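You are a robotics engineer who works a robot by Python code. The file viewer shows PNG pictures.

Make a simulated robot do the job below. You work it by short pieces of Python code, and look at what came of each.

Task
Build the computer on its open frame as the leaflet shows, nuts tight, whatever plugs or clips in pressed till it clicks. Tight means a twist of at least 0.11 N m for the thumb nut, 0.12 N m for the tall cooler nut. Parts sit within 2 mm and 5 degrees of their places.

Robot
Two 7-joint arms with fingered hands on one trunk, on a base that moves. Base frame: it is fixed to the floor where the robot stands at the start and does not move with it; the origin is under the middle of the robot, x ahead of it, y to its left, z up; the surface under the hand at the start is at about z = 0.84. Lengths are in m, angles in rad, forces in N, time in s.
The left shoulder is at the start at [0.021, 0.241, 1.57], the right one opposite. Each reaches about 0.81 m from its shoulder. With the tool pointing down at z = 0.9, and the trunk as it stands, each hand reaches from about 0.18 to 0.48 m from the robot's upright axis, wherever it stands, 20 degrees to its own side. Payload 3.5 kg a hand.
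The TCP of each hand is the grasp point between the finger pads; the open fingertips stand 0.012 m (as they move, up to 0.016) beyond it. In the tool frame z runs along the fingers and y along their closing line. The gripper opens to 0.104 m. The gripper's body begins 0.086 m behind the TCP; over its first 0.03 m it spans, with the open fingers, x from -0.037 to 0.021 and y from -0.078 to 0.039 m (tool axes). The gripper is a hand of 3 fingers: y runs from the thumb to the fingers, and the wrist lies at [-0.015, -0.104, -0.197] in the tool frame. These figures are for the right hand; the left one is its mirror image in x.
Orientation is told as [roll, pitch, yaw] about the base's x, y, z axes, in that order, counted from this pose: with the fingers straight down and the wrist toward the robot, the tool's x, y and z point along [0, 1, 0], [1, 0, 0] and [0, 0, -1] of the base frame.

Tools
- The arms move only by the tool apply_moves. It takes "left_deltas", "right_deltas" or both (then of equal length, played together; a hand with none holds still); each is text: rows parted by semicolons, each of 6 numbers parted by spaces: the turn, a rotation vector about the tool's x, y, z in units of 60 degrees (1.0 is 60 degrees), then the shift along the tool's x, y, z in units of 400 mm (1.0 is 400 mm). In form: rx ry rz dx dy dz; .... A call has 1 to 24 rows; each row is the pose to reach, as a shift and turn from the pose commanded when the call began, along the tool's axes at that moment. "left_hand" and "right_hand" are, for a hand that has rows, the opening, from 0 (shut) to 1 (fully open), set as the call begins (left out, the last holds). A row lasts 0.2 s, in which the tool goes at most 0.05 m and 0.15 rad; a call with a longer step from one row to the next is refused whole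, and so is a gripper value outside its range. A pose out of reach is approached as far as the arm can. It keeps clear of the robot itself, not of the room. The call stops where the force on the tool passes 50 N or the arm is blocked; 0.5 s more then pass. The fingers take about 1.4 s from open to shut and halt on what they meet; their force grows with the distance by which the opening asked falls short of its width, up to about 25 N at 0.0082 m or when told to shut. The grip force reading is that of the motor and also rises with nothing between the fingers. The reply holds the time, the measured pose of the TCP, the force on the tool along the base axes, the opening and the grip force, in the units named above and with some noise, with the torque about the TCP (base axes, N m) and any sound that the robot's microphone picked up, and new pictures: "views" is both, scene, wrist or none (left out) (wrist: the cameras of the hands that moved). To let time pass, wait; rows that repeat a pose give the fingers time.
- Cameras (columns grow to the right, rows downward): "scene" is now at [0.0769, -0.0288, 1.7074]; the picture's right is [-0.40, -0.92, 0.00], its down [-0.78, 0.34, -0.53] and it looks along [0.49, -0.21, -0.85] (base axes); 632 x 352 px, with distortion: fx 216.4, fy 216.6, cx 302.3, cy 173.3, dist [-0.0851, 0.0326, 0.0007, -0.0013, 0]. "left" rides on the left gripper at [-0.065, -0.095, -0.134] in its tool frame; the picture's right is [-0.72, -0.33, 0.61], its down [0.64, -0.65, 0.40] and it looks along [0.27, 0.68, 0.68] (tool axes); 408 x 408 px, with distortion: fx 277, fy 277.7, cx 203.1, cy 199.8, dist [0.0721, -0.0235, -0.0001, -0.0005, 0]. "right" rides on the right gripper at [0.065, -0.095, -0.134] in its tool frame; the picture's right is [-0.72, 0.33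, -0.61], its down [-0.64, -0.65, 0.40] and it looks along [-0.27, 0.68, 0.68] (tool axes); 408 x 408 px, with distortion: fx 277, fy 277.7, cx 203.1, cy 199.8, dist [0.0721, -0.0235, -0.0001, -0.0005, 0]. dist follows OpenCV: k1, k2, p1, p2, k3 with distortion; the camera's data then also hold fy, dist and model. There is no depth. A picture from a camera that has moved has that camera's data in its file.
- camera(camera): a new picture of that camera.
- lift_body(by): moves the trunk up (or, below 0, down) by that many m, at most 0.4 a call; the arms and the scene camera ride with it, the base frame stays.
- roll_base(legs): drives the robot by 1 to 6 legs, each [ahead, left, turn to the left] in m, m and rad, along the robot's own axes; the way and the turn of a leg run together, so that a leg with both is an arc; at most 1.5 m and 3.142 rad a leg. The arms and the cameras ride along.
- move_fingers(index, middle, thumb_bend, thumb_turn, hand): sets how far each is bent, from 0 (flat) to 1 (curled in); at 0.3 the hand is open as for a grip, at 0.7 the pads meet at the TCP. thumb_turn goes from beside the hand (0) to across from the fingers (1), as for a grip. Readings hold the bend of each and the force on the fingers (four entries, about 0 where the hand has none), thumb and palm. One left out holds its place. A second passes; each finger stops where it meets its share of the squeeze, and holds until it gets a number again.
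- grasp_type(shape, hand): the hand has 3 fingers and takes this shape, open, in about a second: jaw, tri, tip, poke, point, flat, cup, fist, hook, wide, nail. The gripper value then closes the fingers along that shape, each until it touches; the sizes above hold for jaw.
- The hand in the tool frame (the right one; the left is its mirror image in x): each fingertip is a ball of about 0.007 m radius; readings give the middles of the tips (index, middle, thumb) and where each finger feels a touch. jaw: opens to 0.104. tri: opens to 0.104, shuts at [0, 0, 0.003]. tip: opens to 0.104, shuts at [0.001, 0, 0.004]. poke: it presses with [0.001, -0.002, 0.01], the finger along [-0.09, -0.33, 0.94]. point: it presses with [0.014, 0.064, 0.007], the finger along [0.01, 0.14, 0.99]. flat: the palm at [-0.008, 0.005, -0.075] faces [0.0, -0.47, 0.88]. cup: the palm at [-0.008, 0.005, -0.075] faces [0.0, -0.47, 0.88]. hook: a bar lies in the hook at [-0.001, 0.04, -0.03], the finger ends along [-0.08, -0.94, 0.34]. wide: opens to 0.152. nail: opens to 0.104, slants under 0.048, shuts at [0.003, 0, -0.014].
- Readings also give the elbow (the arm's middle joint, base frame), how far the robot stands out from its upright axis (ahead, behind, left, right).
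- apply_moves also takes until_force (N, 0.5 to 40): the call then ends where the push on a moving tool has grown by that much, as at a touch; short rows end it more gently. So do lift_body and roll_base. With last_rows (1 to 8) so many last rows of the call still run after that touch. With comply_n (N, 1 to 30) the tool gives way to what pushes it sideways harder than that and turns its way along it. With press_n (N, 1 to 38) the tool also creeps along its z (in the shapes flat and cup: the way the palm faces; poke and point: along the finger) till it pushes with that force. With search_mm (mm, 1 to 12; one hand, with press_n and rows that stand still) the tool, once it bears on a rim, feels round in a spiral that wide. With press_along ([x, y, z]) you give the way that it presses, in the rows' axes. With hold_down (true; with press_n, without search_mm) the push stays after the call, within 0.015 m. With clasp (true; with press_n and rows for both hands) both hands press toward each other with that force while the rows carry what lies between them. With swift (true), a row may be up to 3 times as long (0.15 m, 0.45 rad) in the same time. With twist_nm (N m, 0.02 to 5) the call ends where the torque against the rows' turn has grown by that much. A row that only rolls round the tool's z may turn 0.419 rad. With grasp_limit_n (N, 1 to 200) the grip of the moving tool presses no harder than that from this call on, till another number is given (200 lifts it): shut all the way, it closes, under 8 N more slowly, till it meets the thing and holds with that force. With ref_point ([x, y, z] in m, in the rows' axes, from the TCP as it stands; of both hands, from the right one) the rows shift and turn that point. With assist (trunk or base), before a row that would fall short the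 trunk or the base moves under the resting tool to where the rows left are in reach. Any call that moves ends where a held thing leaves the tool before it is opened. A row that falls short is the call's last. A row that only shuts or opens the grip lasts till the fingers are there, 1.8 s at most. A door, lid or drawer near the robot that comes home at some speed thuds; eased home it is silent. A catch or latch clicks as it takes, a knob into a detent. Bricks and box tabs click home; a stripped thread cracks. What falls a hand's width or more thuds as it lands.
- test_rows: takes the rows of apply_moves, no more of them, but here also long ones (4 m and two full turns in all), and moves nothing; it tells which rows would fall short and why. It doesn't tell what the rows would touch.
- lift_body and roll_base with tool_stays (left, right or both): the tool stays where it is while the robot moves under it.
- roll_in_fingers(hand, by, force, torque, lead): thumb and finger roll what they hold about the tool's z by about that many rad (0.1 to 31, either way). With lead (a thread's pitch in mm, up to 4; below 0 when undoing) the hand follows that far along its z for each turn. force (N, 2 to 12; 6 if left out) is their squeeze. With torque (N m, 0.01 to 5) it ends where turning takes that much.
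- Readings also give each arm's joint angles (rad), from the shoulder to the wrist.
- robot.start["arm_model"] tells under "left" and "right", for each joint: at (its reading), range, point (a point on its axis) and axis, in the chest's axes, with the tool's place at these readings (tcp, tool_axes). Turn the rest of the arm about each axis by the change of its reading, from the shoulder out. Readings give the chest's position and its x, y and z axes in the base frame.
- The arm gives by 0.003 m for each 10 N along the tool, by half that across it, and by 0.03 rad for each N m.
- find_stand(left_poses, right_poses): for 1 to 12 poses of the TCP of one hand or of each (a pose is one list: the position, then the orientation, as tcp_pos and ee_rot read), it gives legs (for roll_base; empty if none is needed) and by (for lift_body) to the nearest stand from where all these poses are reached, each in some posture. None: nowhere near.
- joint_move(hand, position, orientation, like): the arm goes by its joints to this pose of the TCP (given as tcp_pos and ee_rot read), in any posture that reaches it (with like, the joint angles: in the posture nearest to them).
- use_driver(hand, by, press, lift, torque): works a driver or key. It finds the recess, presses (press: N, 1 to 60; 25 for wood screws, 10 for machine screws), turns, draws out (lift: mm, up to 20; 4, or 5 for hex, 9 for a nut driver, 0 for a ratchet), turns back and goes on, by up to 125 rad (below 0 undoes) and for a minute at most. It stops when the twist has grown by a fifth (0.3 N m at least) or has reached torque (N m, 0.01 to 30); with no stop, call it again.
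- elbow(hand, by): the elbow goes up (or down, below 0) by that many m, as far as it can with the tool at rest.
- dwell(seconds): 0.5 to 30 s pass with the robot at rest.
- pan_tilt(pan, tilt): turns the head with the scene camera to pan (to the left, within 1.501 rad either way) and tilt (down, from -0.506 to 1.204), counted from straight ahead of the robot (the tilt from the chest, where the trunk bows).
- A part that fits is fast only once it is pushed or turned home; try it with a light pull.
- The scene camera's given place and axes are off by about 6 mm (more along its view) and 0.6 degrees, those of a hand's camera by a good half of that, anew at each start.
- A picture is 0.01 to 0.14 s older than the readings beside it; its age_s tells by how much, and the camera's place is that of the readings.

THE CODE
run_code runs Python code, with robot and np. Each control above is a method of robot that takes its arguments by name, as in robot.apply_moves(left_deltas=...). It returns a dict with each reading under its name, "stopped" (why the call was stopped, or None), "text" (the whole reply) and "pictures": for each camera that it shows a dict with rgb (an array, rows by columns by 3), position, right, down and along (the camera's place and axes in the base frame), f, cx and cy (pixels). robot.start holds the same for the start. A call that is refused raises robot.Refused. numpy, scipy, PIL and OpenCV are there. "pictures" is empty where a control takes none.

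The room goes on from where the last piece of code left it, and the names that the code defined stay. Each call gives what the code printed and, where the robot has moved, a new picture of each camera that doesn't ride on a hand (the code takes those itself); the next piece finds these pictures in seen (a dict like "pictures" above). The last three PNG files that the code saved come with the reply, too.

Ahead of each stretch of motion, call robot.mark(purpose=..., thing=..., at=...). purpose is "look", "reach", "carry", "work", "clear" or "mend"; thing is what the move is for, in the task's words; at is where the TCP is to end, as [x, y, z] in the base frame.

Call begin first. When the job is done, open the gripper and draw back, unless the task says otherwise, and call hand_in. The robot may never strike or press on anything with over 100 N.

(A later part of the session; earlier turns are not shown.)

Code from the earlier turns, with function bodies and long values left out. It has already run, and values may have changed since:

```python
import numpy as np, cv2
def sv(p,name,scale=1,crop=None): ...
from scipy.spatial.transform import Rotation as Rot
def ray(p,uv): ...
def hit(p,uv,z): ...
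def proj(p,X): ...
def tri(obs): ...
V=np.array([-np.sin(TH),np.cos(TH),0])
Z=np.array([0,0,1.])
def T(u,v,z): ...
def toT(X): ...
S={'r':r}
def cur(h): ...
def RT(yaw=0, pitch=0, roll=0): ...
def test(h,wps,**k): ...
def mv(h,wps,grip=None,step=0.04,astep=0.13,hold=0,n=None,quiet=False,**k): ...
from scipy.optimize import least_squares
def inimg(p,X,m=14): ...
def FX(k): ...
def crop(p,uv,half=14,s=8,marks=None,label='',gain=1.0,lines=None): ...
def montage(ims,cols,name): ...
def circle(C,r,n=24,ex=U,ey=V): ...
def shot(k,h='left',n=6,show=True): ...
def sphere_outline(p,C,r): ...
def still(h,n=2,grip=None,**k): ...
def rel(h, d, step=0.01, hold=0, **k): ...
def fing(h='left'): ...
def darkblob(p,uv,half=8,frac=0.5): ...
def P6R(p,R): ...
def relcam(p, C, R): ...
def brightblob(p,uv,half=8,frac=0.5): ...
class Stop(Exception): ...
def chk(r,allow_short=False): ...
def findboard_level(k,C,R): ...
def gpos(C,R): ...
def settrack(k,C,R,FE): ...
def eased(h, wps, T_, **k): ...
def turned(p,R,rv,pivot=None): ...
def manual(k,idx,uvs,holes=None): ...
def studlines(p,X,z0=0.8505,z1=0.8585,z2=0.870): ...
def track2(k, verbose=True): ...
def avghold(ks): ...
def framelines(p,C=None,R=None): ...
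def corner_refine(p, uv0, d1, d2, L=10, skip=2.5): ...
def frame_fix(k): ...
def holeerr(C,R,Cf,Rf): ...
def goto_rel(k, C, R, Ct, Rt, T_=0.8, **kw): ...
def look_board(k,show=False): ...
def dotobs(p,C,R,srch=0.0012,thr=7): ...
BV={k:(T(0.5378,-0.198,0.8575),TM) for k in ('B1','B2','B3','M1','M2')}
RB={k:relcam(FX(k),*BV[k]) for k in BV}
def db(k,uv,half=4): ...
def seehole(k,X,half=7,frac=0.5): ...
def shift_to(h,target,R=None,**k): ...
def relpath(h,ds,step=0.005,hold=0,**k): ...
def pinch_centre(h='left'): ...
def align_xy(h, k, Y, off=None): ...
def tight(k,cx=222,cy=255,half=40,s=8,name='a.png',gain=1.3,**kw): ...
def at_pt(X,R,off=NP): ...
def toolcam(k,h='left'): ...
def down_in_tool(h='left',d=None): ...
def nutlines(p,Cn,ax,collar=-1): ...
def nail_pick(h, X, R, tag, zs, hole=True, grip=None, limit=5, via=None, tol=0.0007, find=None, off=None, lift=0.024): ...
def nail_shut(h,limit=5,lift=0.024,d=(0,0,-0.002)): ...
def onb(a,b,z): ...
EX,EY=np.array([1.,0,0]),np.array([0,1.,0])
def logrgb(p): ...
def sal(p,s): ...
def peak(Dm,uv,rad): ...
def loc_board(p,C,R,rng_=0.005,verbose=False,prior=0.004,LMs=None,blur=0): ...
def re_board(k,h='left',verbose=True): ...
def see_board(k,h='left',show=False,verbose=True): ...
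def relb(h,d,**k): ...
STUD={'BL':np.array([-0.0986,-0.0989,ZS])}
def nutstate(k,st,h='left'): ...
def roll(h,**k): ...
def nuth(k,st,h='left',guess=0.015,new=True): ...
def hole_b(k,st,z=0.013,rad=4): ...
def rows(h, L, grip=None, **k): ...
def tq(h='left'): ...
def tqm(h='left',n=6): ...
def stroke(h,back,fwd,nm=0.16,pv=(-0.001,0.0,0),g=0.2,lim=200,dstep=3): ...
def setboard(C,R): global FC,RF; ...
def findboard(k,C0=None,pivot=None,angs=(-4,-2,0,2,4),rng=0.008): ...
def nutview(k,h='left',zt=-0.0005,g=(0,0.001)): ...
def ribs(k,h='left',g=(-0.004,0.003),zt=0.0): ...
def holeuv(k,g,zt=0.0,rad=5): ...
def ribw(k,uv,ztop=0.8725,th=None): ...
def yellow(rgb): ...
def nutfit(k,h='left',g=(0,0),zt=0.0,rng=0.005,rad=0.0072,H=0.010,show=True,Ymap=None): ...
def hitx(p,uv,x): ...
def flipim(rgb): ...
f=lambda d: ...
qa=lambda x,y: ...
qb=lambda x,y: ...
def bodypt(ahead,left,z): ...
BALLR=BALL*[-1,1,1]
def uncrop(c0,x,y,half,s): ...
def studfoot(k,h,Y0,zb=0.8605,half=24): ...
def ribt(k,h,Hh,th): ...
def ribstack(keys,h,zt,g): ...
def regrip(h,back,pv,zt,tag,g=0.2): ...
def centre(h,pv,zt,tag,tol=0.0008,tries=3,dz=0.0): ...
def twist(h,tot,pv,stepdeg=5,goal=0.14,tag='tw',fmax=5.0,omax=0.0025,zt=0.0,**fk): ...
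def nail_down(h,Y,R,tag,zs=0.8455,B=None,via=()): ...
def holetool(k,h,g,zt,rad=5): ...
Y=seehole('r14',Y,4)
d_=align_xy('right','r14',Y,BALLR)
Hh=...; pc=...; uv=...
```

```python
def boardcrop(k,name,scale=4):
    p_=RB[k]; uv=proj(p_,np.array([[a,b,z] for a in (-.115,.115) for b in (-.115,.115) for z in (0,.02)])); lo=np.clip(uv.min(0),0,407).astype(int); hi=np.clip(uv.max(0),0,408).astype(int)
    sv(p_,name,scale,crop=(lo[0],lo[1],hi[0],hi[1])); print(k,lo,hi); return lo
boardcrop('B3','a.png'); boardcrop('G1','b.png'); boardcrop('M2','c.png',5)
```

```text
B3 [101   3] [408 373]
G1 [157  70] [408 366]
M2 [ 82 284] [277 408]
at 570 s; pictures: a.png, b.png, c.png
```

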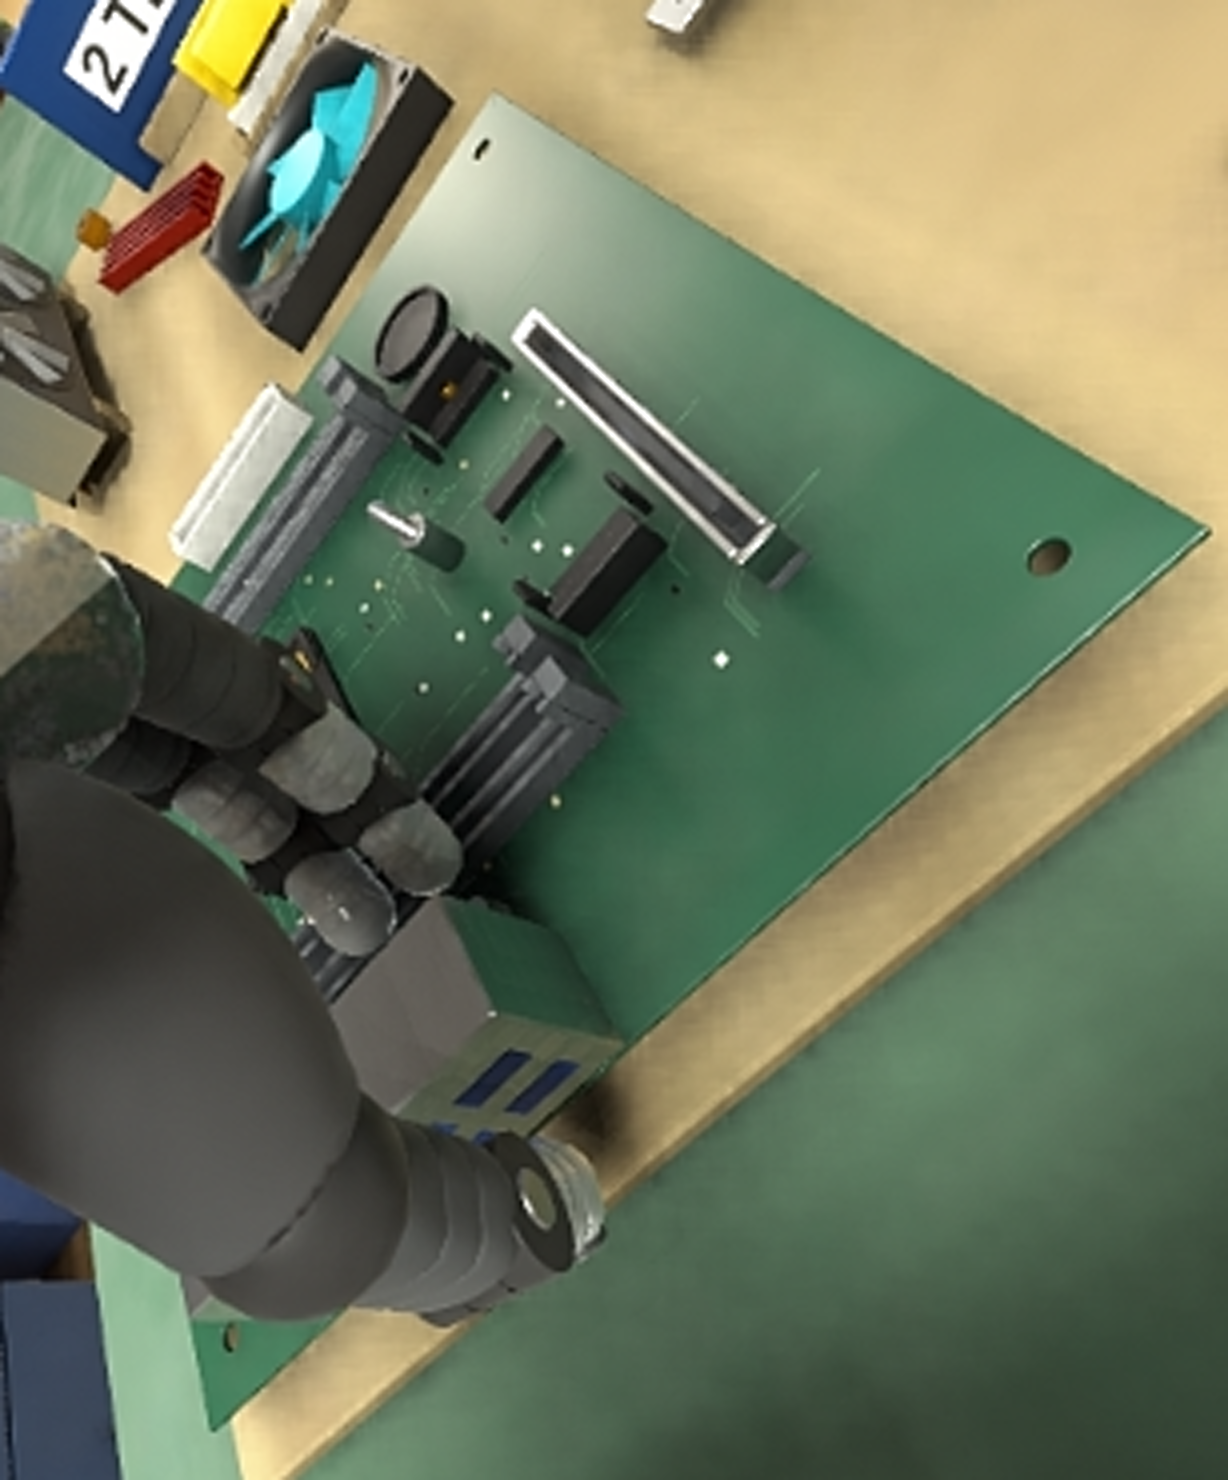

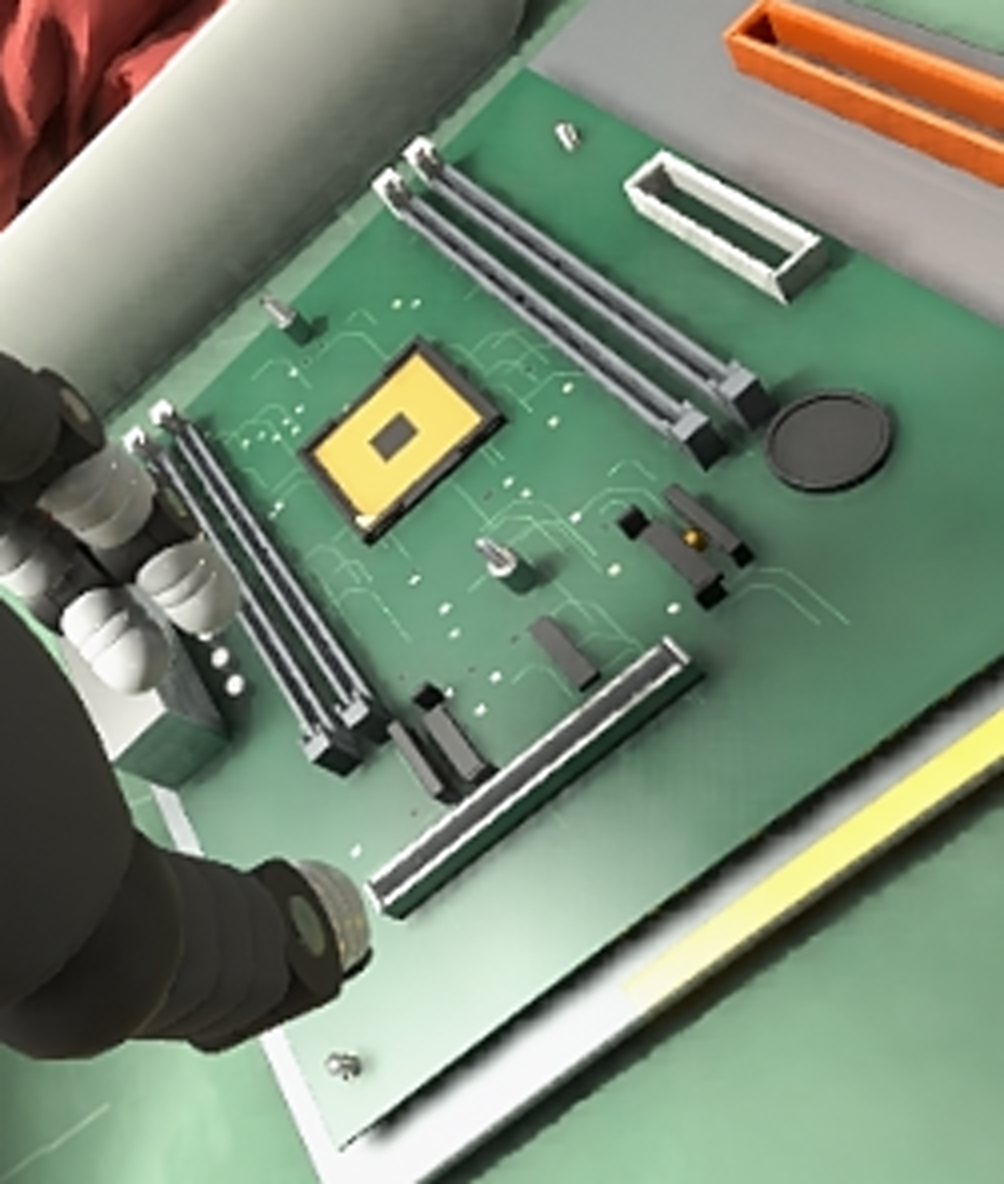

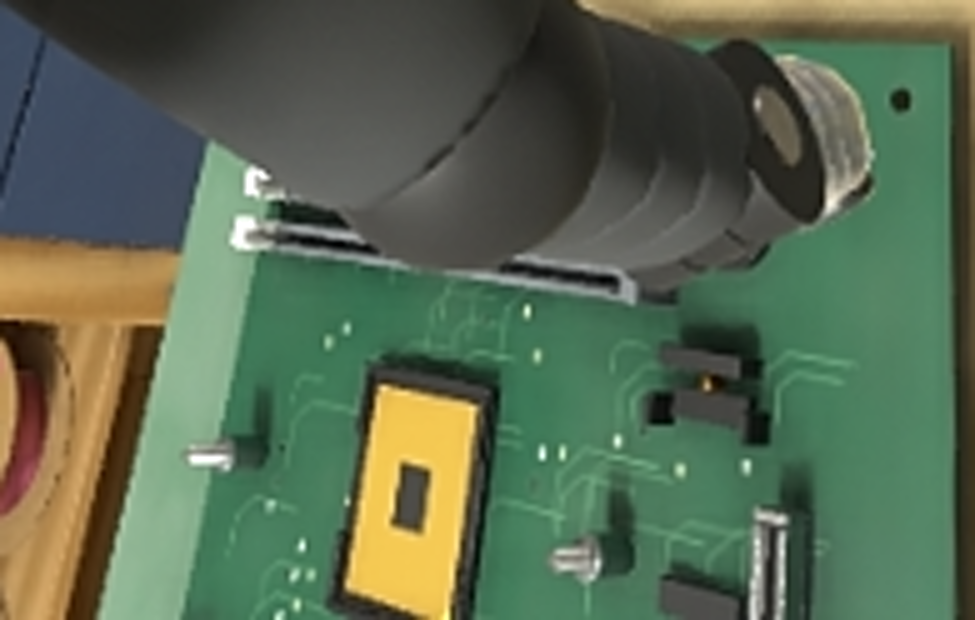

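```python
g1=lambda x,y:(RB['G1'],np.array([157+(x+.5)/4-.5,70+(y+.5)/4-.5])); b3=lambda x,y:(RB['B3'],np.array([101+(x+.5)/4-.5,3+(y+.5)/4-.5])); m2=lambda x,y:(RB['M2'],np.array([82+(x+.5)/5-.5,284+(y+.5)/5-.5]))
BF={}
def tb_(n,*o):
    X,e=tri(list(o)); BF[n]=X; print(n,(X*1e3).round(1),[x.tolist() for x in e]); return X
def hb_(n,o,z):
    X=hit(o[0],o[1],z); BF[n]=X; print(n,(X*1e3).round(1)); return X
tb_('sock FR',g1(822,236),b3(272,386)); tb_('sock BL',g1(625,186),b3(172,541))
z=BF['sock FR'][2]
for n,o in (('sock BRc',g1(663,151)),('sock FLc',g1(782,276)),('sock BLc',g1(625,186))): hb_(n,o,z)
tb_('cstud F',g1(482,542),b3(373,510),m2(560,560)); hb_('cstud B',g1(267,302),BF['cstud F'][2]); hb_('cstud B2',m2(190,458),BF['cstud F'][2])
tb_('pin',g1(690,535),b3(449,387),m2(706,382))
tb_('pci RB',g1(668,637),b3(513,336)); tb_('pci RF',g1(690,658),b3(534,309)); tb_('pci LB',g1(363,887),b3(738,560)); tb_('pci LF',g1(386,912),b3(775,527))
tb_('coin',g1(828,438),b3(410,332))
tb_('lat1',g1(318,748),b3(548,680)); tb_('lat2',g1(352,712),b3(518,635)); z=BF['lat1'][2]
for n,o in (('lat3',g1(688,424)),('lat4',g1(735,383)),('w1',g1(133,438)),('w2',g1(161,410)),('w3',g1(387,182)),('w4',g1(420,150))): hb_(n,o,z)
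for n,o in (('cpu BR',g1(420,337)),('cpu FR',g1(505,415)),('cpu FL',g1(370,537)),('cpu BL',g1(296,453))): hb_(n,o,0.004)
hb_('BR tip',g1(562,127),0.0085); hb_('BR foot',g1(573,144),0.0); hb_('FL foot',g1(352,1066),0)
for zz in (0.0,0.005,0.01): hb_('drv BL',g1(725,38),zz)
hb_('drv BL foot',g1(738,70),-0.0105)
```

```text
sock FR [ 19.2 106.3   8.6] [[-0.1, -0.1], [0.1, -0.0]]
sock BL [-28.9  91.4  14.9] [[-0.2, -0.2], [0.2, -0.1]]
sock BRc [-34.2 105.4   8.6]
sock FLc [20.4 94.5  8.6]
sock BLc [-34.4  93.2   8.6]
cstud F [31.5  4.7 22.1] [[0.4, 0.4], [0.5, -0.1], [-0.9, -0.2]]
cstud B [-91.5   3.6  22.1]
cstud B2 [-92.6   3.2  22.1]
pin [54.5 39.   4.6] [[0.3, 0.3], [-0.7, 0.3], [0.3, 0.2]]
pci RB [72.7 19.8 10.7] [[0.1, 0.1], [-0.2, 0.1]]
pci RF [79.1 20.  10.4] [[0.1, 0.1], [-0.1, 0.1]]
pci LB [ 73.  -68.9  11.4] [[-0.1, -0.2], [0.3, -0.1]]
pci LF [ 79.8 -67.8   9.2] [[-0.1, -0.3], [0.5, -0.2]]
coin [55.5 73.3  1.5] [[0.2, 0.2], [-0.2, 0.1]]
lat1 [ 39.3 -59.7  15.5] [[-0.2, -0.4], [0.7, -0.3]]
lat2 [ 39.1 -47.   16.2] [[0.1, 0.1], [-0.2, 0.1]]
lat3 [38.7 55.5 15.5]
lat4 [38.6 68.4 15.5]
w1 [-99.6 -60.4  15.5]
w2 [-99.5 -46.8  15.5]
w3 [-99.1  55.2  15.5]
w4 [-98.6  68.5  15.5]
cpu BR [-51.1  29.3   4. ]
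cpu FR [-7.7 30.1  4. ]
cpu FL [ -7.9 -18.7   4. ]
cpu BL [-51.9 -21.    4. ]
BR tip [-68.4  97.7   8.5]
BR foot [-69.   98.1   0. ]
FL foot [ 98.3 -96.9   0. ]
drv BL [-57.2 141.3   0. ]
drv BL [-52.2 138.8   5. ]
drv BL [-47.3 136.3  10. ]
drv BL foot [-55.  140.1 -10.5]
at 570 s; pictures: none, as the robot has not moved
```

```python
HnR=np.array([0.0030,-0.0012,-0.019]); NBR=HnR+[0,0,0.013]
# board pose as the right arm saw it at the front-left nut
Yfl=T(1.0068,-0.6203,0); print('FL expected',toT(onb(.098,-.098,0)))
Xs=onb(*STUD['BR'])-0.001*Z+T(-0.001,0.001,0); RP=RT(100)
p,R=cur('right')
w=[(p*[1,1,0]+0.935*Z+0.002*V,R),(T(0.625,0.13,0.95),RT(8)),(T(0.68,-0.05,0.945),RT(32)),(T(0.76,-0.24,0.935),RT(62)),(T(0.82,-0.38,0.92),RT(90)),at_pt(Xs+0.022*Z,RP,NBR)]
r_=test('right',w+[at_pt(Xs-0.008*Z,RP,NBR),at_pt(Xs-0.008*Z,RT(115),NBR),at_pt(Xs-0.008*Z,RT(70),NBR)],step=0.05,astep=0.15)
if 'every row' in r_['text']:
    robot.mark(purpose='carry',thing='thumb nut',at=[float(x) for x in at_pt(Xs-0.005*Z,RP,NBR)[0]])
    chk(mv('right',w,step=0.04,hold=2)); fing('right')
    shot('r18','right'); pb,tb,Rtb,o=re_board('r18','right'); print(((tb+Rtb@NBR-STUD['BR'])*1e3).round(1))
    pc=toolcam('r18','right'); montage([crop(pb,proj(pb,STUD['BR']),40,10,gain=1.3,marks=[proj(pb,STUD['BR']),proj(pb,STUD['BR']*[1,1,0])])],1,'m.png')
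```

```text
FL expected [ 1.0084 -0.6226  0.8614]
test right 24 every row is in reach
right fingertips at the last pose, as now bent (base frame): [[0.623, -0.7, 0.871], [0.622, -0.681, 0.914], [0.638, -0.681, 0.872]]
right T [ 0.8203 -0.4448  0.8841] F [-0.5  0.   0.4] w 0.0089 gf 4.9 | stop: None | right joints allow a turn about the tool's z of: [2.967, -2.793]
   err mm [-1.  -3.1 -0.8] deg 0.2
  tips [[0.0036, 0.0115, -0.0138], [-0.009, -0.0035, -0.0567], [0.0017, -0.0141, -0.0147]] forces [4.2, 0.0, 0.0, 0.1, 4.0, 0.0] torque [-0.03 -0.02  0.01]
board: shift [-2.1  0.8  1.7] turn [0.03 0.27 0.71] n 23/33 rms 0.33
[ 2.4 -3.3 19.9]
at 575 s; pictures: scene, l.png, m.png
```

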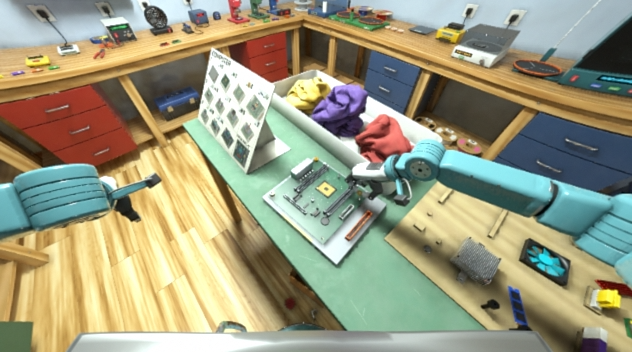

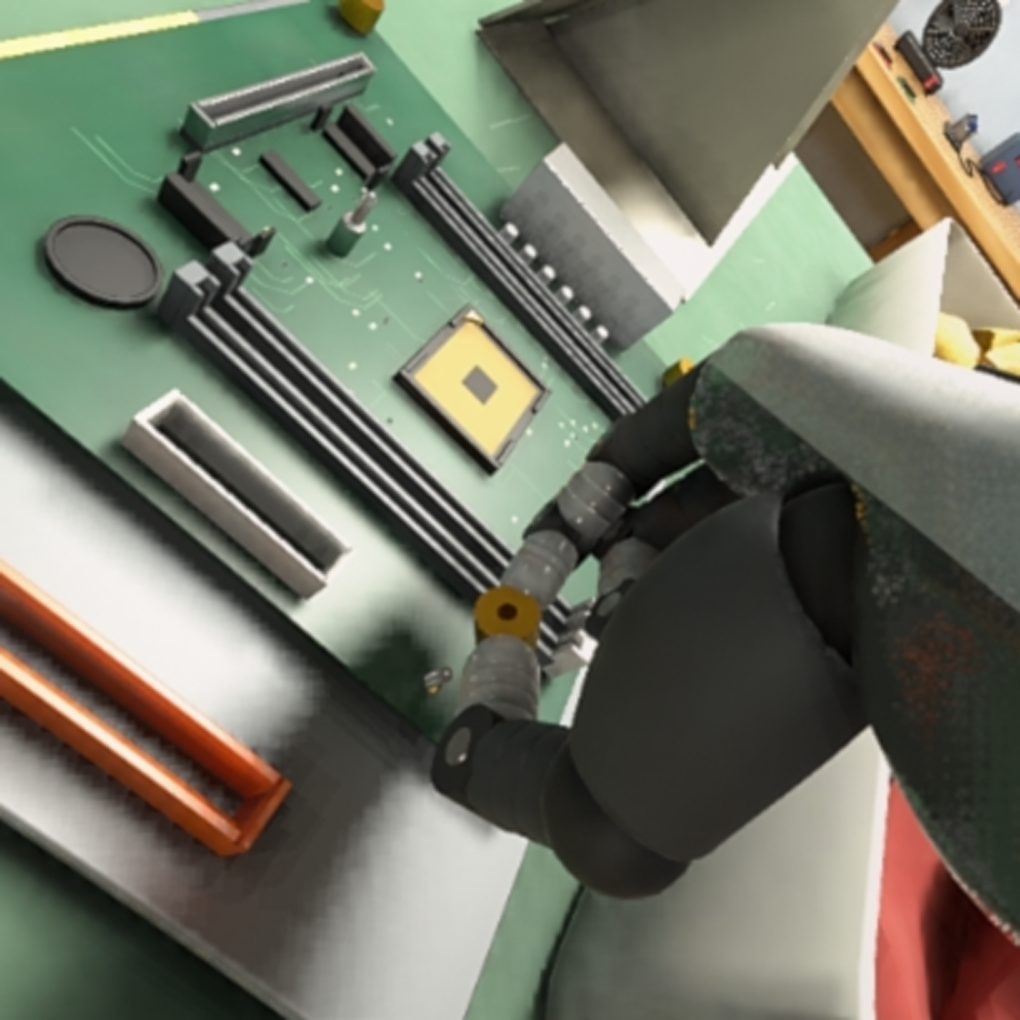

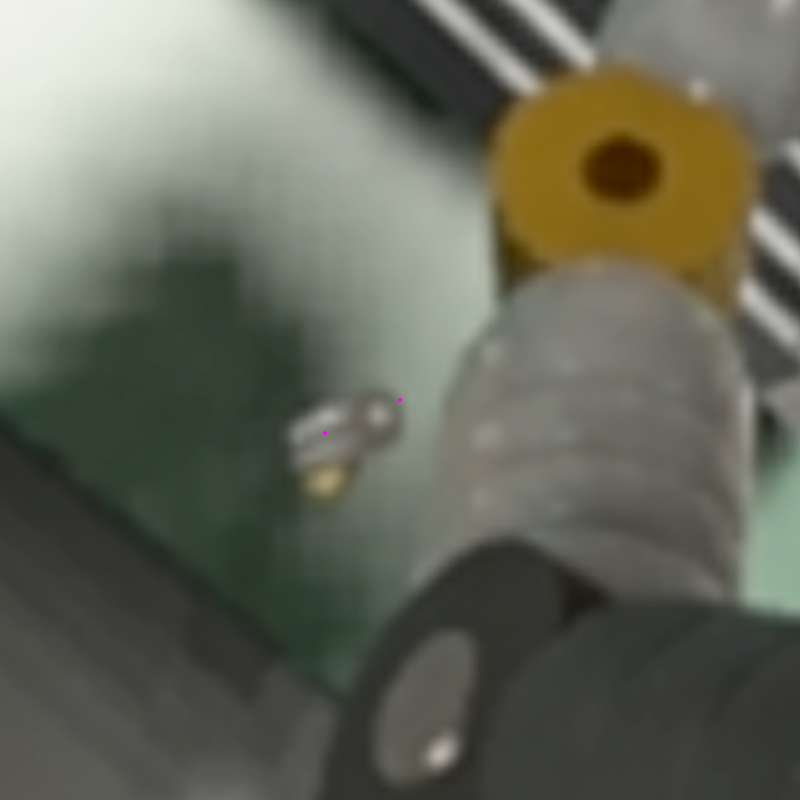

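```python
pc=toolcam('r18','right'); uv=darkblob(pc,np.array([202.5,244.5]),4); print(uv)
ims=[]
for th in (15,25,35,45):
    ax=Rot.from_rotvec([0,-np.radians(th),0]).apply([0,0,1.])   # nut's downward axis
    # top hole lies on the ray, with the middle on y=-1.3 mm
    d=ray(pc,uv)[0]; t=(-0.0013-pc['position'][1])/d[1]; Hh=pc['position']+t*d; Cn=Hh+0.005*ax
    print(th,(Hh*1e3).round(1),(Cn*1e3).round(1))
    ims.append(crop(pc,uv+[0,6],22,9,gain=1.5,label=str(th),lines=nutlines(pc,Cn,-ax)))
montage(ims,2,'m.png')
```

```text
[202.5586 244.3214]
15 [  6.5  -1.3 -13.5] [ 5.2 -1.3 -8.7]
25 [  6.5  -1.3 -13.5] [ 4.4 -1.3 -9. ]
35 [  6.5  -1.3 -13.5] [ 3.6 -1.3 -9.4]
45 [  6.5  -1.3 -13.5] [  3.   -1.3 -10. ]
at 575 s; pictures: m.png
```

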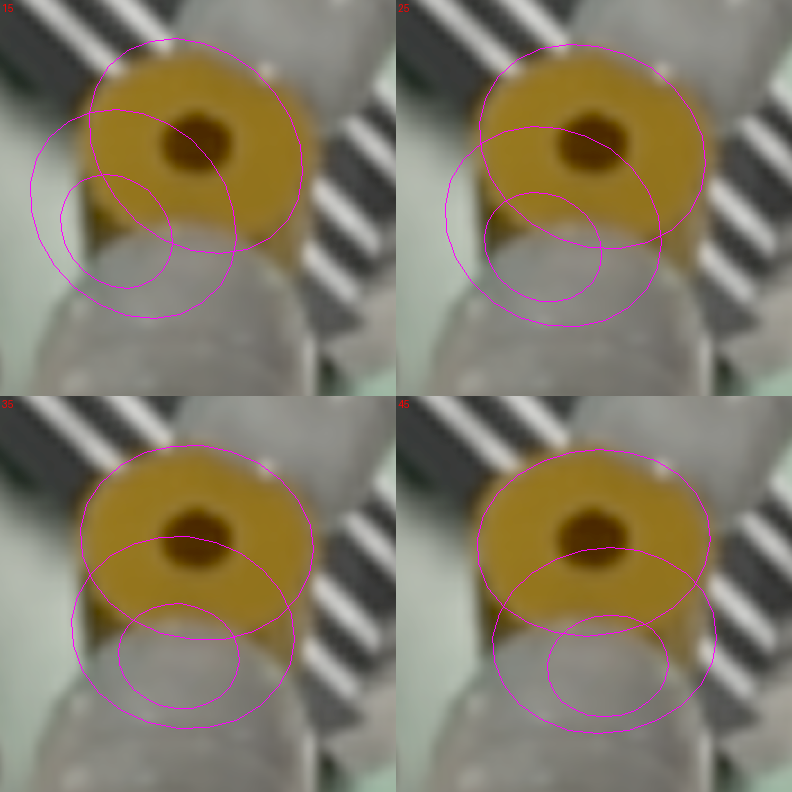

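```python
c0=proj(pb,STUD['BR']); E_=np.array([uncrop(c0,x,y,40,10) for x,y in [(492,170),(520,100),(570,70),(620,62),(690,80),(740,125),(757,175),(745,225),(700,265),(560,262),(515,225)]])
Sd=np.array([uncrop(c0,x,y,40,10) for x,y in [(496,220),(502,290),(752,230),(743,305)]])
def nutres(x):
    Hh=x[:3]; ax=Rot.from_rotvec([x[3],x[4],0]).apply([0,0,1.])
    D=ray(pc,E_); t=((Hh-pc['position'])@ax)/(D@ax); P=pc['position']+D*t[:,None]; r1=(np.linalg.norm(P-Hh,axis=1)-0.0073)*2000
    D=ray(pc,Sd); n=np.cross(D,ax); n/=np.linalg.norm(n,axis=1)[:,None]; r2=(np.abs(n@(Hh-pc['position']))-0.0073)*2000
    return np.r_[r1,r2,(proj(pc,Hh)-uv)*2]
s=least_squares(nutres,[0.007,-0.002,-0.016,0,-0.7],x_scale=[.001,.001,.001,.1,.1]); x=s.x; ax=Rot.from_rotvec([x[3],x[4],0]).apply([0,0,1.])
print((x[:3]*1e3).round(1),np.degrees(x[3:]).round(1),ax.round(2),'centre',((x[:3]+0.005*ax)*1e3).round(1),np.abs(s.fun).max())
crop(pc,uv+[0,6],26,10,gain=1.5,lines=nutlines(pc,x[:3]+0.005*ax,-ax)+[sphere_outline(pc,np.array(t),0.007) for t in np.array(S['r']['right_fingertips'])[[0,2]]]).save('m.png')
```

```text
[  6.6  -1.5 -13.9] [ -2.7 -38.7] [-0.63  0.04  0.78] centre [  3.5  -1.2 -10. ] 0.5335596192121567
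at 575 s; pictures: m.png
```

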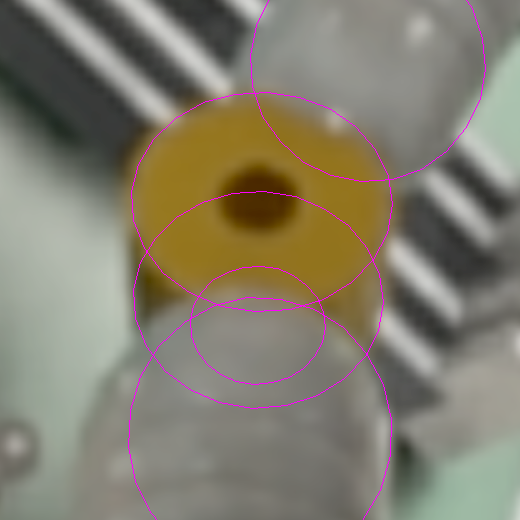

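```python
Cn=x[:3]+0.005*ax; nbt=x[:3]+0.013*ax
Rl=RT(95)@Rot.from_rotvec([0,np.radians(33),0]).as_matrix(); print('nut axis in T',toT(Rl@ax).round(2))
Xd=T(0.83,-0.298,0.8455)
p,R=cur('right')
w=[at_pt(T(0.826,-0.40,0.888),RT(98)@Rot.from_rotvec([0,np.radians(4),0]).as_matrix(),nbt),at_pt(Xd+0.022*Z-0.01*V,Rl,nbt),at_pt(Xd+0.008*Z,Rl,nbt)]
r_=test('right',w+[at_pt(Xd-0.003*Z,Rl,nbt)],step=0.015,astep=0.06)
if 'every row' in r_['text']:
    robot.mark(purpose='mend',thing='thumb nut',at=[float(v_) for v_ in at_pt(Xd,Rl,nbt)[0]])
    chk(mv('right',w,step=0.015,astep=0.06,hold=1)); fing('right'); shot('r19','right')
    pc=toolcam('r19','right'); crop(pc,uv+[0,6],30,10,gain=1.3,lines=nutlines(pc,Cn,-ax)).save('m.png')
```

```text
nut axis in T [-0.1  -0.05 -0.99]
test right 14 every row is in reach
right fingertips at the last pose, as now bent (base frame): [[0.681, -0.567, 0.856], [0.651, -0.545, 0.885], [0.685, -0.542, 0.856]]
right T [ 0.8348 -0.2938  0.8528] F [-0.6  0.2 -0.5] w 0.0088 gf 5.2 | stop: None | right joints allow a turn about the tool's z of: [3.316, -2.443]
   err mm [1.4 4.8 1.7] deg 0.03
  tips [[0.0035, 0.0094, -0.0137], [-0.009, -0.0035, -0.0567], [0.0028, -0.0147, -0.0147]] forces [4.2, 0.0, 0.0, 0.0, 3.8, 0.1] torque [-0.05 -0.01 -0.03]
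at 578 s; pictures: scene, l.png, m.png
```

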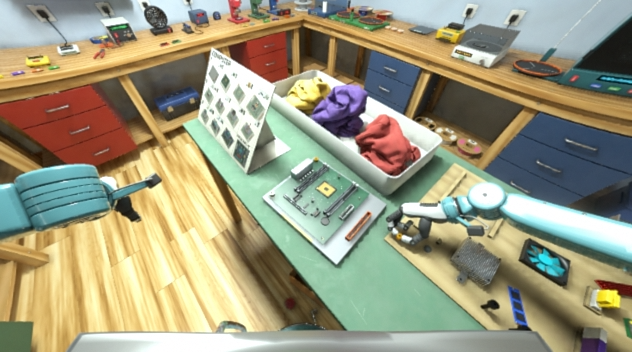

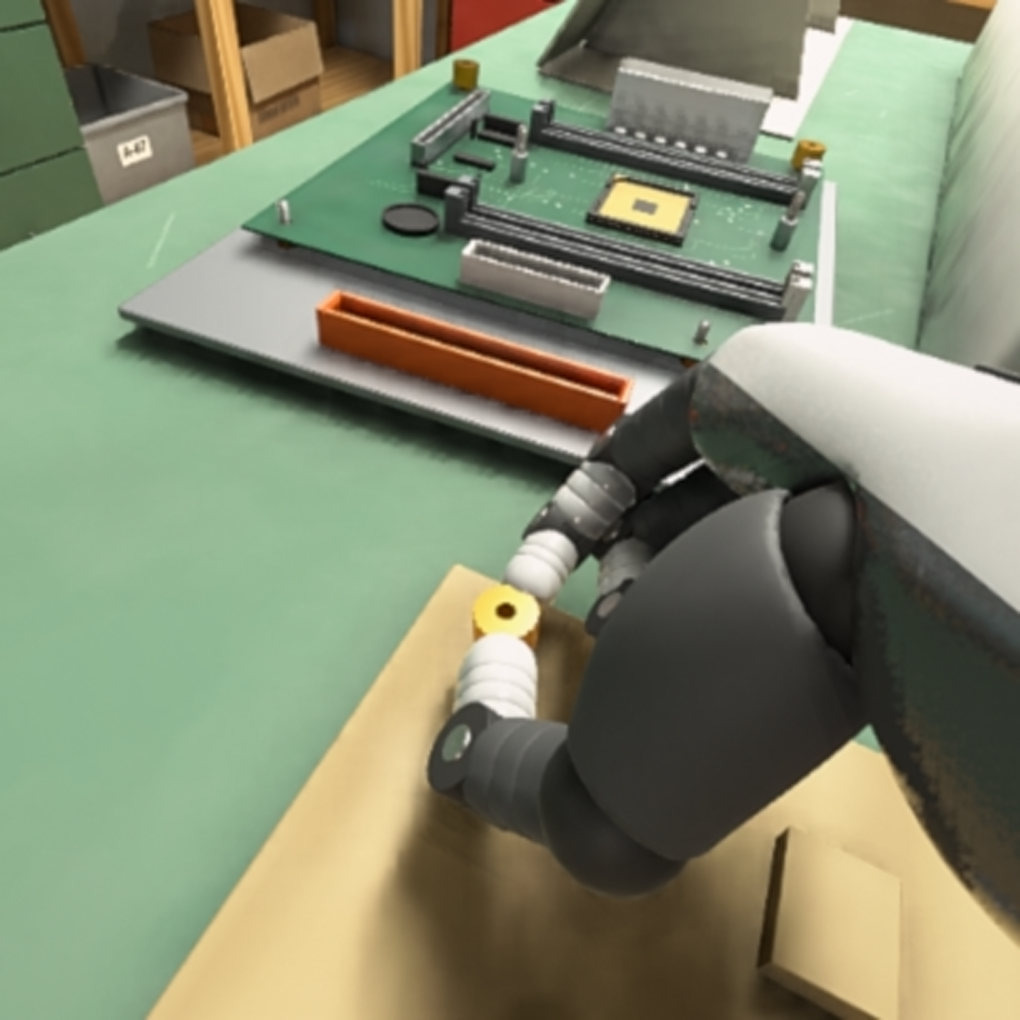

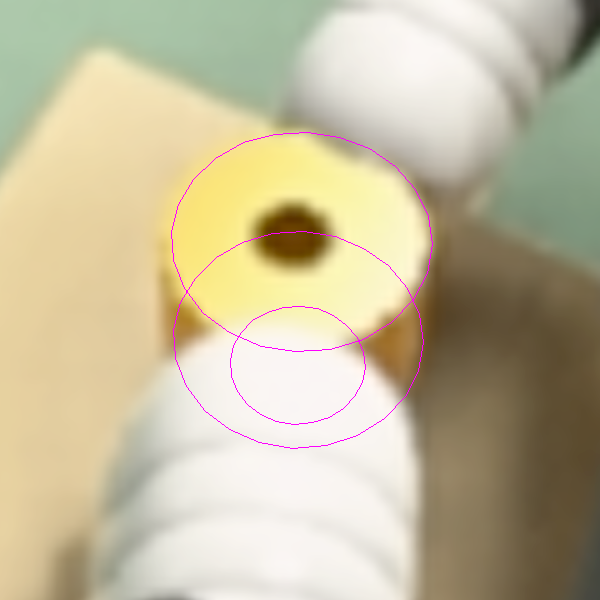

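```python
r=rel('right',(0,0,-0.012),step=0.002,until_force=1.2); fing('right')
r=still('right',3,grip=0.27)
p,R=cur('right'); Xn=p+R@Cn; print(toT(Xn))
RP=RT(100); Y=Xn*[1,1,0]+0.8585*Z
r=chk(mv('right',[(p+0.006*Z,R),at_pt(Y+0.003*Z,RP,BALLR)],step=0.008,astep=0.12,hold=1))
shot('r20','right',show=False); Y=seehole('r20',Y,7); Y=seehole('r20',Y,4); d_=align_xy('right','r20',Y,BALLR); print(toT(Y),d_*1e3)
pc=toolcam('r20','right'); crop(pc,proj(pc,BALLR),50,6,gain=1.3,marks=[proj(FX('r20'),Y)]).save('m.png')
```

```text
right T [ 0.8344 -0.2948  0.8421] F [ 0.3  0.3 -0.2] w 0.0093 gf 5.2 | stop: stopped in row 6 (right hand): the force on the tool changed by as much as was asked; the commanded pose now lies on the row's line, as far along as the tool got | right joints allow a turn about the tool's z of: [0.349, -2.443] / stopped in row 6 (right hand): the force on the tool changed by as much as was asked; the commanded pose now lies on the row's line, as far along as the tool got
  tips [[0.0035, 0.0094, -0.0137], [-0.009, -0.0035, -0.0567], [0.0028, -0.0147, -0.0147]] forces [4.4, 0.0, 0.1, 0.1, 4.5, 0.1] torque [ 0.02 -0.05 -0.01]
right T [ 0.8344 -0.2949  0.842 ] F [ 0.3 -0.8 -0.3] w 0.0274 gf 0.0 | stop: None | right joints allow a turn about the tool's z of: [0.349, -2.443]
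[ 0.8318 -0.2939  0.8523]
right T [ 0.8294 -0.2956  0.8483] F [-0.6  0.9  0.6] w 0.0276 gf 0.1 | stop: None | right joints allow a turn about the tool's z of: [1.92, 0.0]
   err mm [ 0.4 -0.4  1.3] deg 0.2
[ 0.8307 -0.2946  0.8585] [-1.6291  0.3871 -4.7297]
at 583 s; pictures: scene, m.png
```

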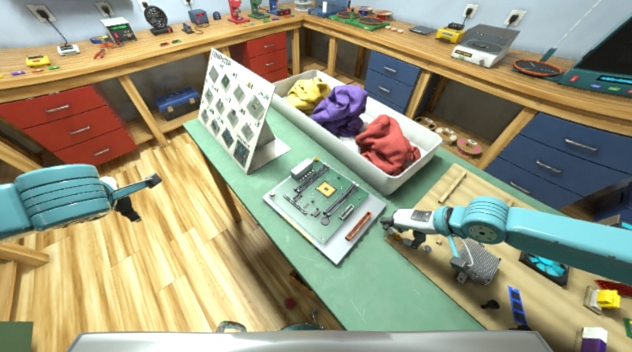

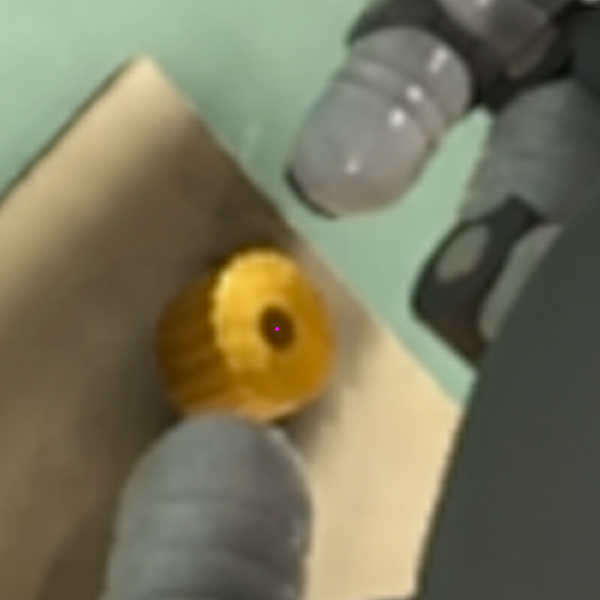

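```python
def nail_grab(h,d,tag,limit=7,grip=None,lift=0.024,tgt=(0.0026,-0.0015),zt=-0.0183,liftd=(0,0)):
    r=rel(h,(d[0],d[1],d[2]),hold=4,step=0.004,press_n=2.5,**({'grip':grip} if grip else {}))
    for i in range(3):
        shot(tag,h,show=False); Hh,uv=holetool(tag,h,tgt,zt,7); e=Hh[:2]-np.array(tgt); print('  nut in tool',(Hh*1e3).round(1))
        if abs(e[0])<0.0012 and abs(e[1])<0.003 or i==2: break
        r=rows(h,[(0,0,0,0.8*e[0],0.7*e[1],-0.001),(0,0,0,0.8*e[0],0.7*e[1],-0.001),(0,0,0,0.8*e[0],0.7*e[1],0)])
    r=still(h,6,grip=0.0,grasp_limit_n=limit,press_n=2.5); fing(h)
    r=chk(rel(h,(liftd[0],liftd[1],lift),step=0.008,hold=1)); fing(h)
    return nutheld(h,tag+'h')
def nutheld(h,k):
    shot(k,h,show=False); Hh,uv=holetool(k,h,(0.003,-0.0015),-0.019,6); print('  held top',(Hh*1e3).round(1))
    pc=toolcam(k,h); crop(pc,proj(pc,BALLR),36,8,gain=1.3,marks=[uv],lines=nutlines(pc,Hh+0.005*Z,-Z)[:2]).save('m.png'); return Hh
Hh=nail_grab('right',(-0.0012,0.0004,-0.006),'r21',grip=0.22)
```

```text
right T [ 0.8287 -0.2975  0.8392] F [-0.6  1.6  3.6] w 0.0229 gf 0.1 | stop: None | right joints allow a turn about the tool's z of: [1.92, 0.0]
  nut in tool [  2.3  -0.8 -18.3]
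right T [ 0.8285 -0.2974  0.8394] F [-0.6  0.5  3.8] w 0.0104 gf 7.1 | stop: None | right joints allow a turn about the tool's z of: [1.92, 0.0]
  tips [[0.0036, 0.0112, -0.0141], [-0.0094, -0.0041, -0.0535], [0.0028, -0.0126, -0.0148]] forces [7.3, 0.1, 0.1, 0.0, 5.6, 0.1] torque [-0.04 -0.01 -0.01]
right T [ 0.8271 -0.2974  0.861 ] F [ 0.2 -0.   0.2] w 0.0098 gf 6.6 | stop: None | right joints allow a turn about the tool's z of: [1.745, -3.491]
  tips [[0.0029, 0.011, -0.014], [-0.0096, -0.0028, -0.0593], [0.0028, -0.0126, -0.0148]] forces [5.3, 0.0, 0.0, 0.0, 5.4, 0.0] torque [-0.01  0.02  0.01]
  held top [  3.6  -1.4 -19. ]
at 588 s; pictures: scene, m.png
```

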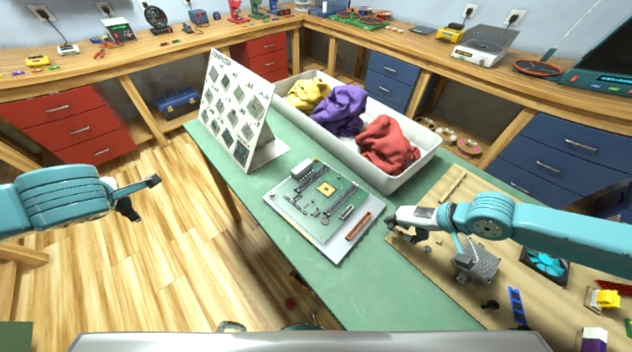

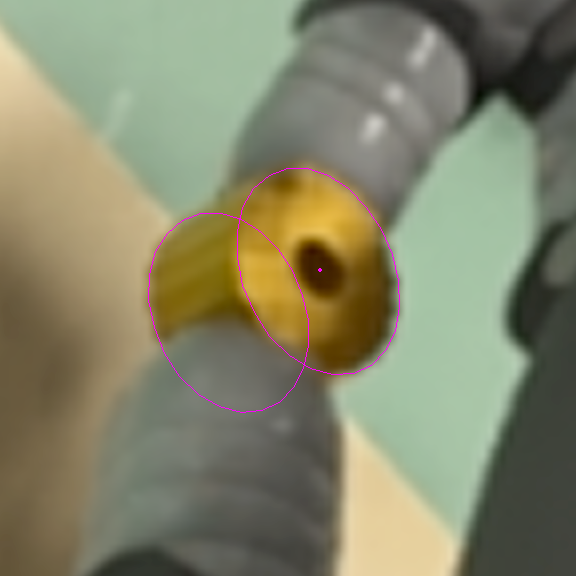

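```python
STUD['BR']=np.array([-0.0695,0.0983,0.0068])
Cb,Rb=BV['r18']; Xs=Cb+Rb@STUD['BR']; print(toT(Xs)); Xs[2]=0.8680
HnR=Hh.copy(); NBR=HnR+[0,0,0.013]
p,R=cur('right')
w=[(T(0.826,-0.33,0.885),RP),at_pt(Xs+0.020*Z+0.02*V,RP,NBR),at_pt(Xs+0.010*Z,RP,NBR)]
robot.mark(purpose='carry',thing='thumb nut',at=[float(v_) for v_ in at_pt(Xs-0.004*Z,RP,NBR)[0]])
chk(mv('right',w,step=0.018,hold=2)); fing('right')
def overstud(k,st,h='right'):
    shot(k,h,n=8,show=False); pb,tb,Rtb,o=re_board(k,h); Hh,uv=holetool(k,h,HnR[:2],HnR[2],5); e=tb+Rtb@(Hh+[0,0,0.013])-STUD[st]
    print(k,'top in tool',(Hh*1e3).round(1),'bottom - stud tip (board axes)',(e*1e3).round(1))
    pc=toolcam(k,h); S0=STUD[st]*[1,1,0]
    crop(pb,proj(pc,NBR),34,10,gain=1.4,lines=nutlines(pc,Hh+0.005*Z,-Z)[:2]+[proj(pb,circle(S0+z*Z,0.002,24,EX,EY)) for z in (0,STUD[st][2])]).save('m.png'); return e
e=overstud('r22','BR')
```

```text
[ 0.823  -0.4401  0.87  ]
right T [ 0.8233 -0.4411  0.869 ] F [1.3 0.5 0. ] w 0.0098 gf 6.7 | stop: None | right joints allow a turn about the tool's z of: [2.967, -2.793]
   err mm [ 3.7  0.9 -3. ] deg 0.27
  tips [[0.0029, 0.011, -0.014], [-0.0096, -0.0028, -0.0593], [0.0028, -0.0126, -0.0148]] forces [5.4, 0.0, 0.0, 0.0, 5.3, 0.0] torque [-0.01 -0.01  0.02]
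board: shift [-3.2  2.4  1.9] turn [0.05 0.28 0.86] n 21/33 rms 0.39
r22 top in tool [  3.6  -1.5 -19. ] bottom - stud tip (board axes) [3.5 0.6 6.7]
at 590 s; pictures: scene, m.png
```

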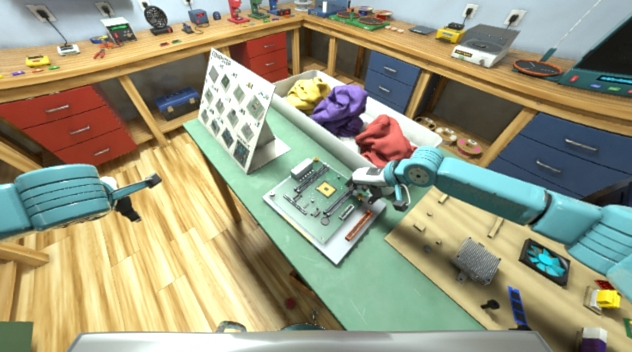

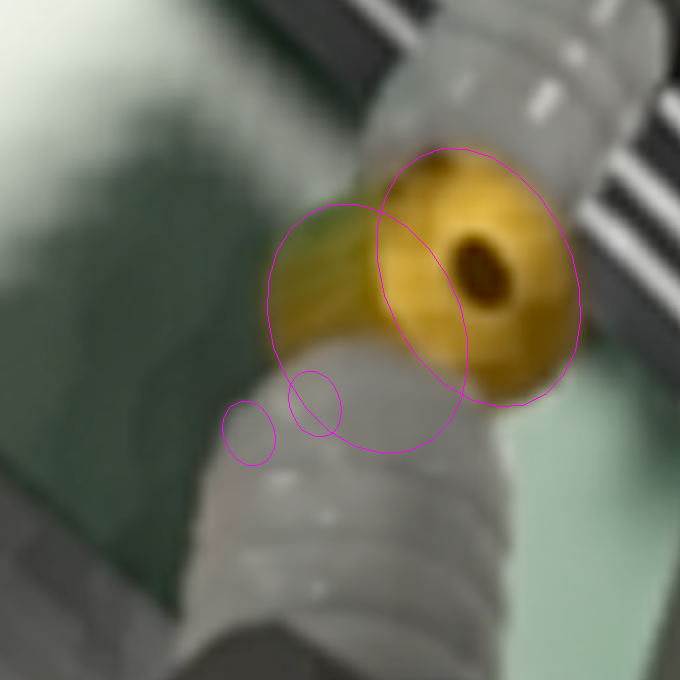

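```python
r=relb('right',(-0.8*e[0],-0.8*e[1],-0.003),hold=1); e=overstud('r23','BR')
if np.abs(e[:2]).max()>0.0012:
    r=relb('right',(-0.7*e[0],-0.7*e[1],-0.001),hold=1); e=overstud('r23','BR')
r=relb('right',(-0.5*e[0],-0.5*e[1],-0.002),hold=7,press_n=2); fing('right'); print(r.get('right_touch')); e=overstud('r24','BR')
```

```text
right T [ 0.8184 -0.4413  0.8679] F [-0.3  0.2  0.2] w 0.0098 gf 7.0 | stop: None | right joints allow a turn about the tool's z of: [2.967, -2.793]
board: shift [-2.6  0.6  1.9] turn [0.06 0.32 0.77] n 21/33 rms 0.34
r23 top in tool [  3.7  -1.5 -19. ] bottom - stud tip (board axes) [-0.2 -0.3  4.2]
right T [ 0.8178 -0.4425  0.86  ] F [-0.4  1.   1.7] w 0.0098 gf 7.0 | stop: None | right joints allow a turn about the tool's z of: [1.92, -2.793]
  tips [[0.0047, 0.0108, -0.0143], [-0.0096, -0.0028, -0.0593], [0.0028, -0.0126, -0.0148]] forces [7.0, 0.1, 0.0, 0.0, 6.0, 0.1] torque [-0.02 -0.04  0.01]
[[0.0031, 0.0066, -0.0142], None, [0.0028, -0.0082, -0.0142]]
board: shift [-3.8  1.3  2.4] turn [-0.02  0.24  0.75] n 21/33 rms 0.35
r24 top in tool [  3.4  -1.6 -19. ] bottom - stud tip (board axes) [-0.7 -0.7 -3.2]
at 592 s; pictures: scene, m.png
```

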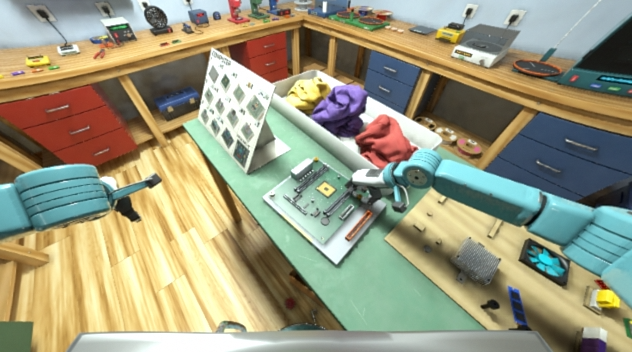

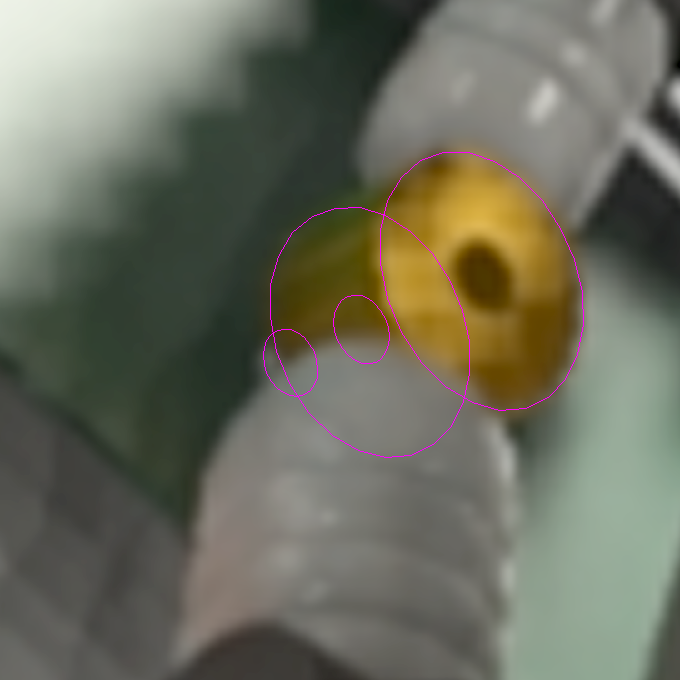

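```python
r=relb('right',(0.0018,0.0015,0),step=0.001,hold=3,press_n=2); fing('right'); print(r.get('right_mean force')); e=overstud('r25','BR')
```

```text
right T [ 0.8188 -0.4417  0.8609] F [-2.2 -3.2  1.7] w 0.0098 gf 6.9 | stop: None | right joints allow a turn about the tool's z of: [1.92, -2.793]
  tips [[0.0026, 0.0114, -0.0143], [-0.0096, -0.0028, -0.0593], [0.0017, -0.0127, -0.0163]] forces [8.5, 0.0, 0.0, 0.0, 4.6, 0.0] torque [-0.06 -0.04  0.01]
[-3.17, -1.62, 2.12]
board: shift [-2.2  1.6  1.1] turn [0.15 0.33 0.75] n 20/33 rms 0.36
r25 top in tool [  2.9  -1.2 -19. ] bottom - stud tip (board axes) [-0.5 -0.1 -3.6]
at 594 s; pictures: scene, m.png
```

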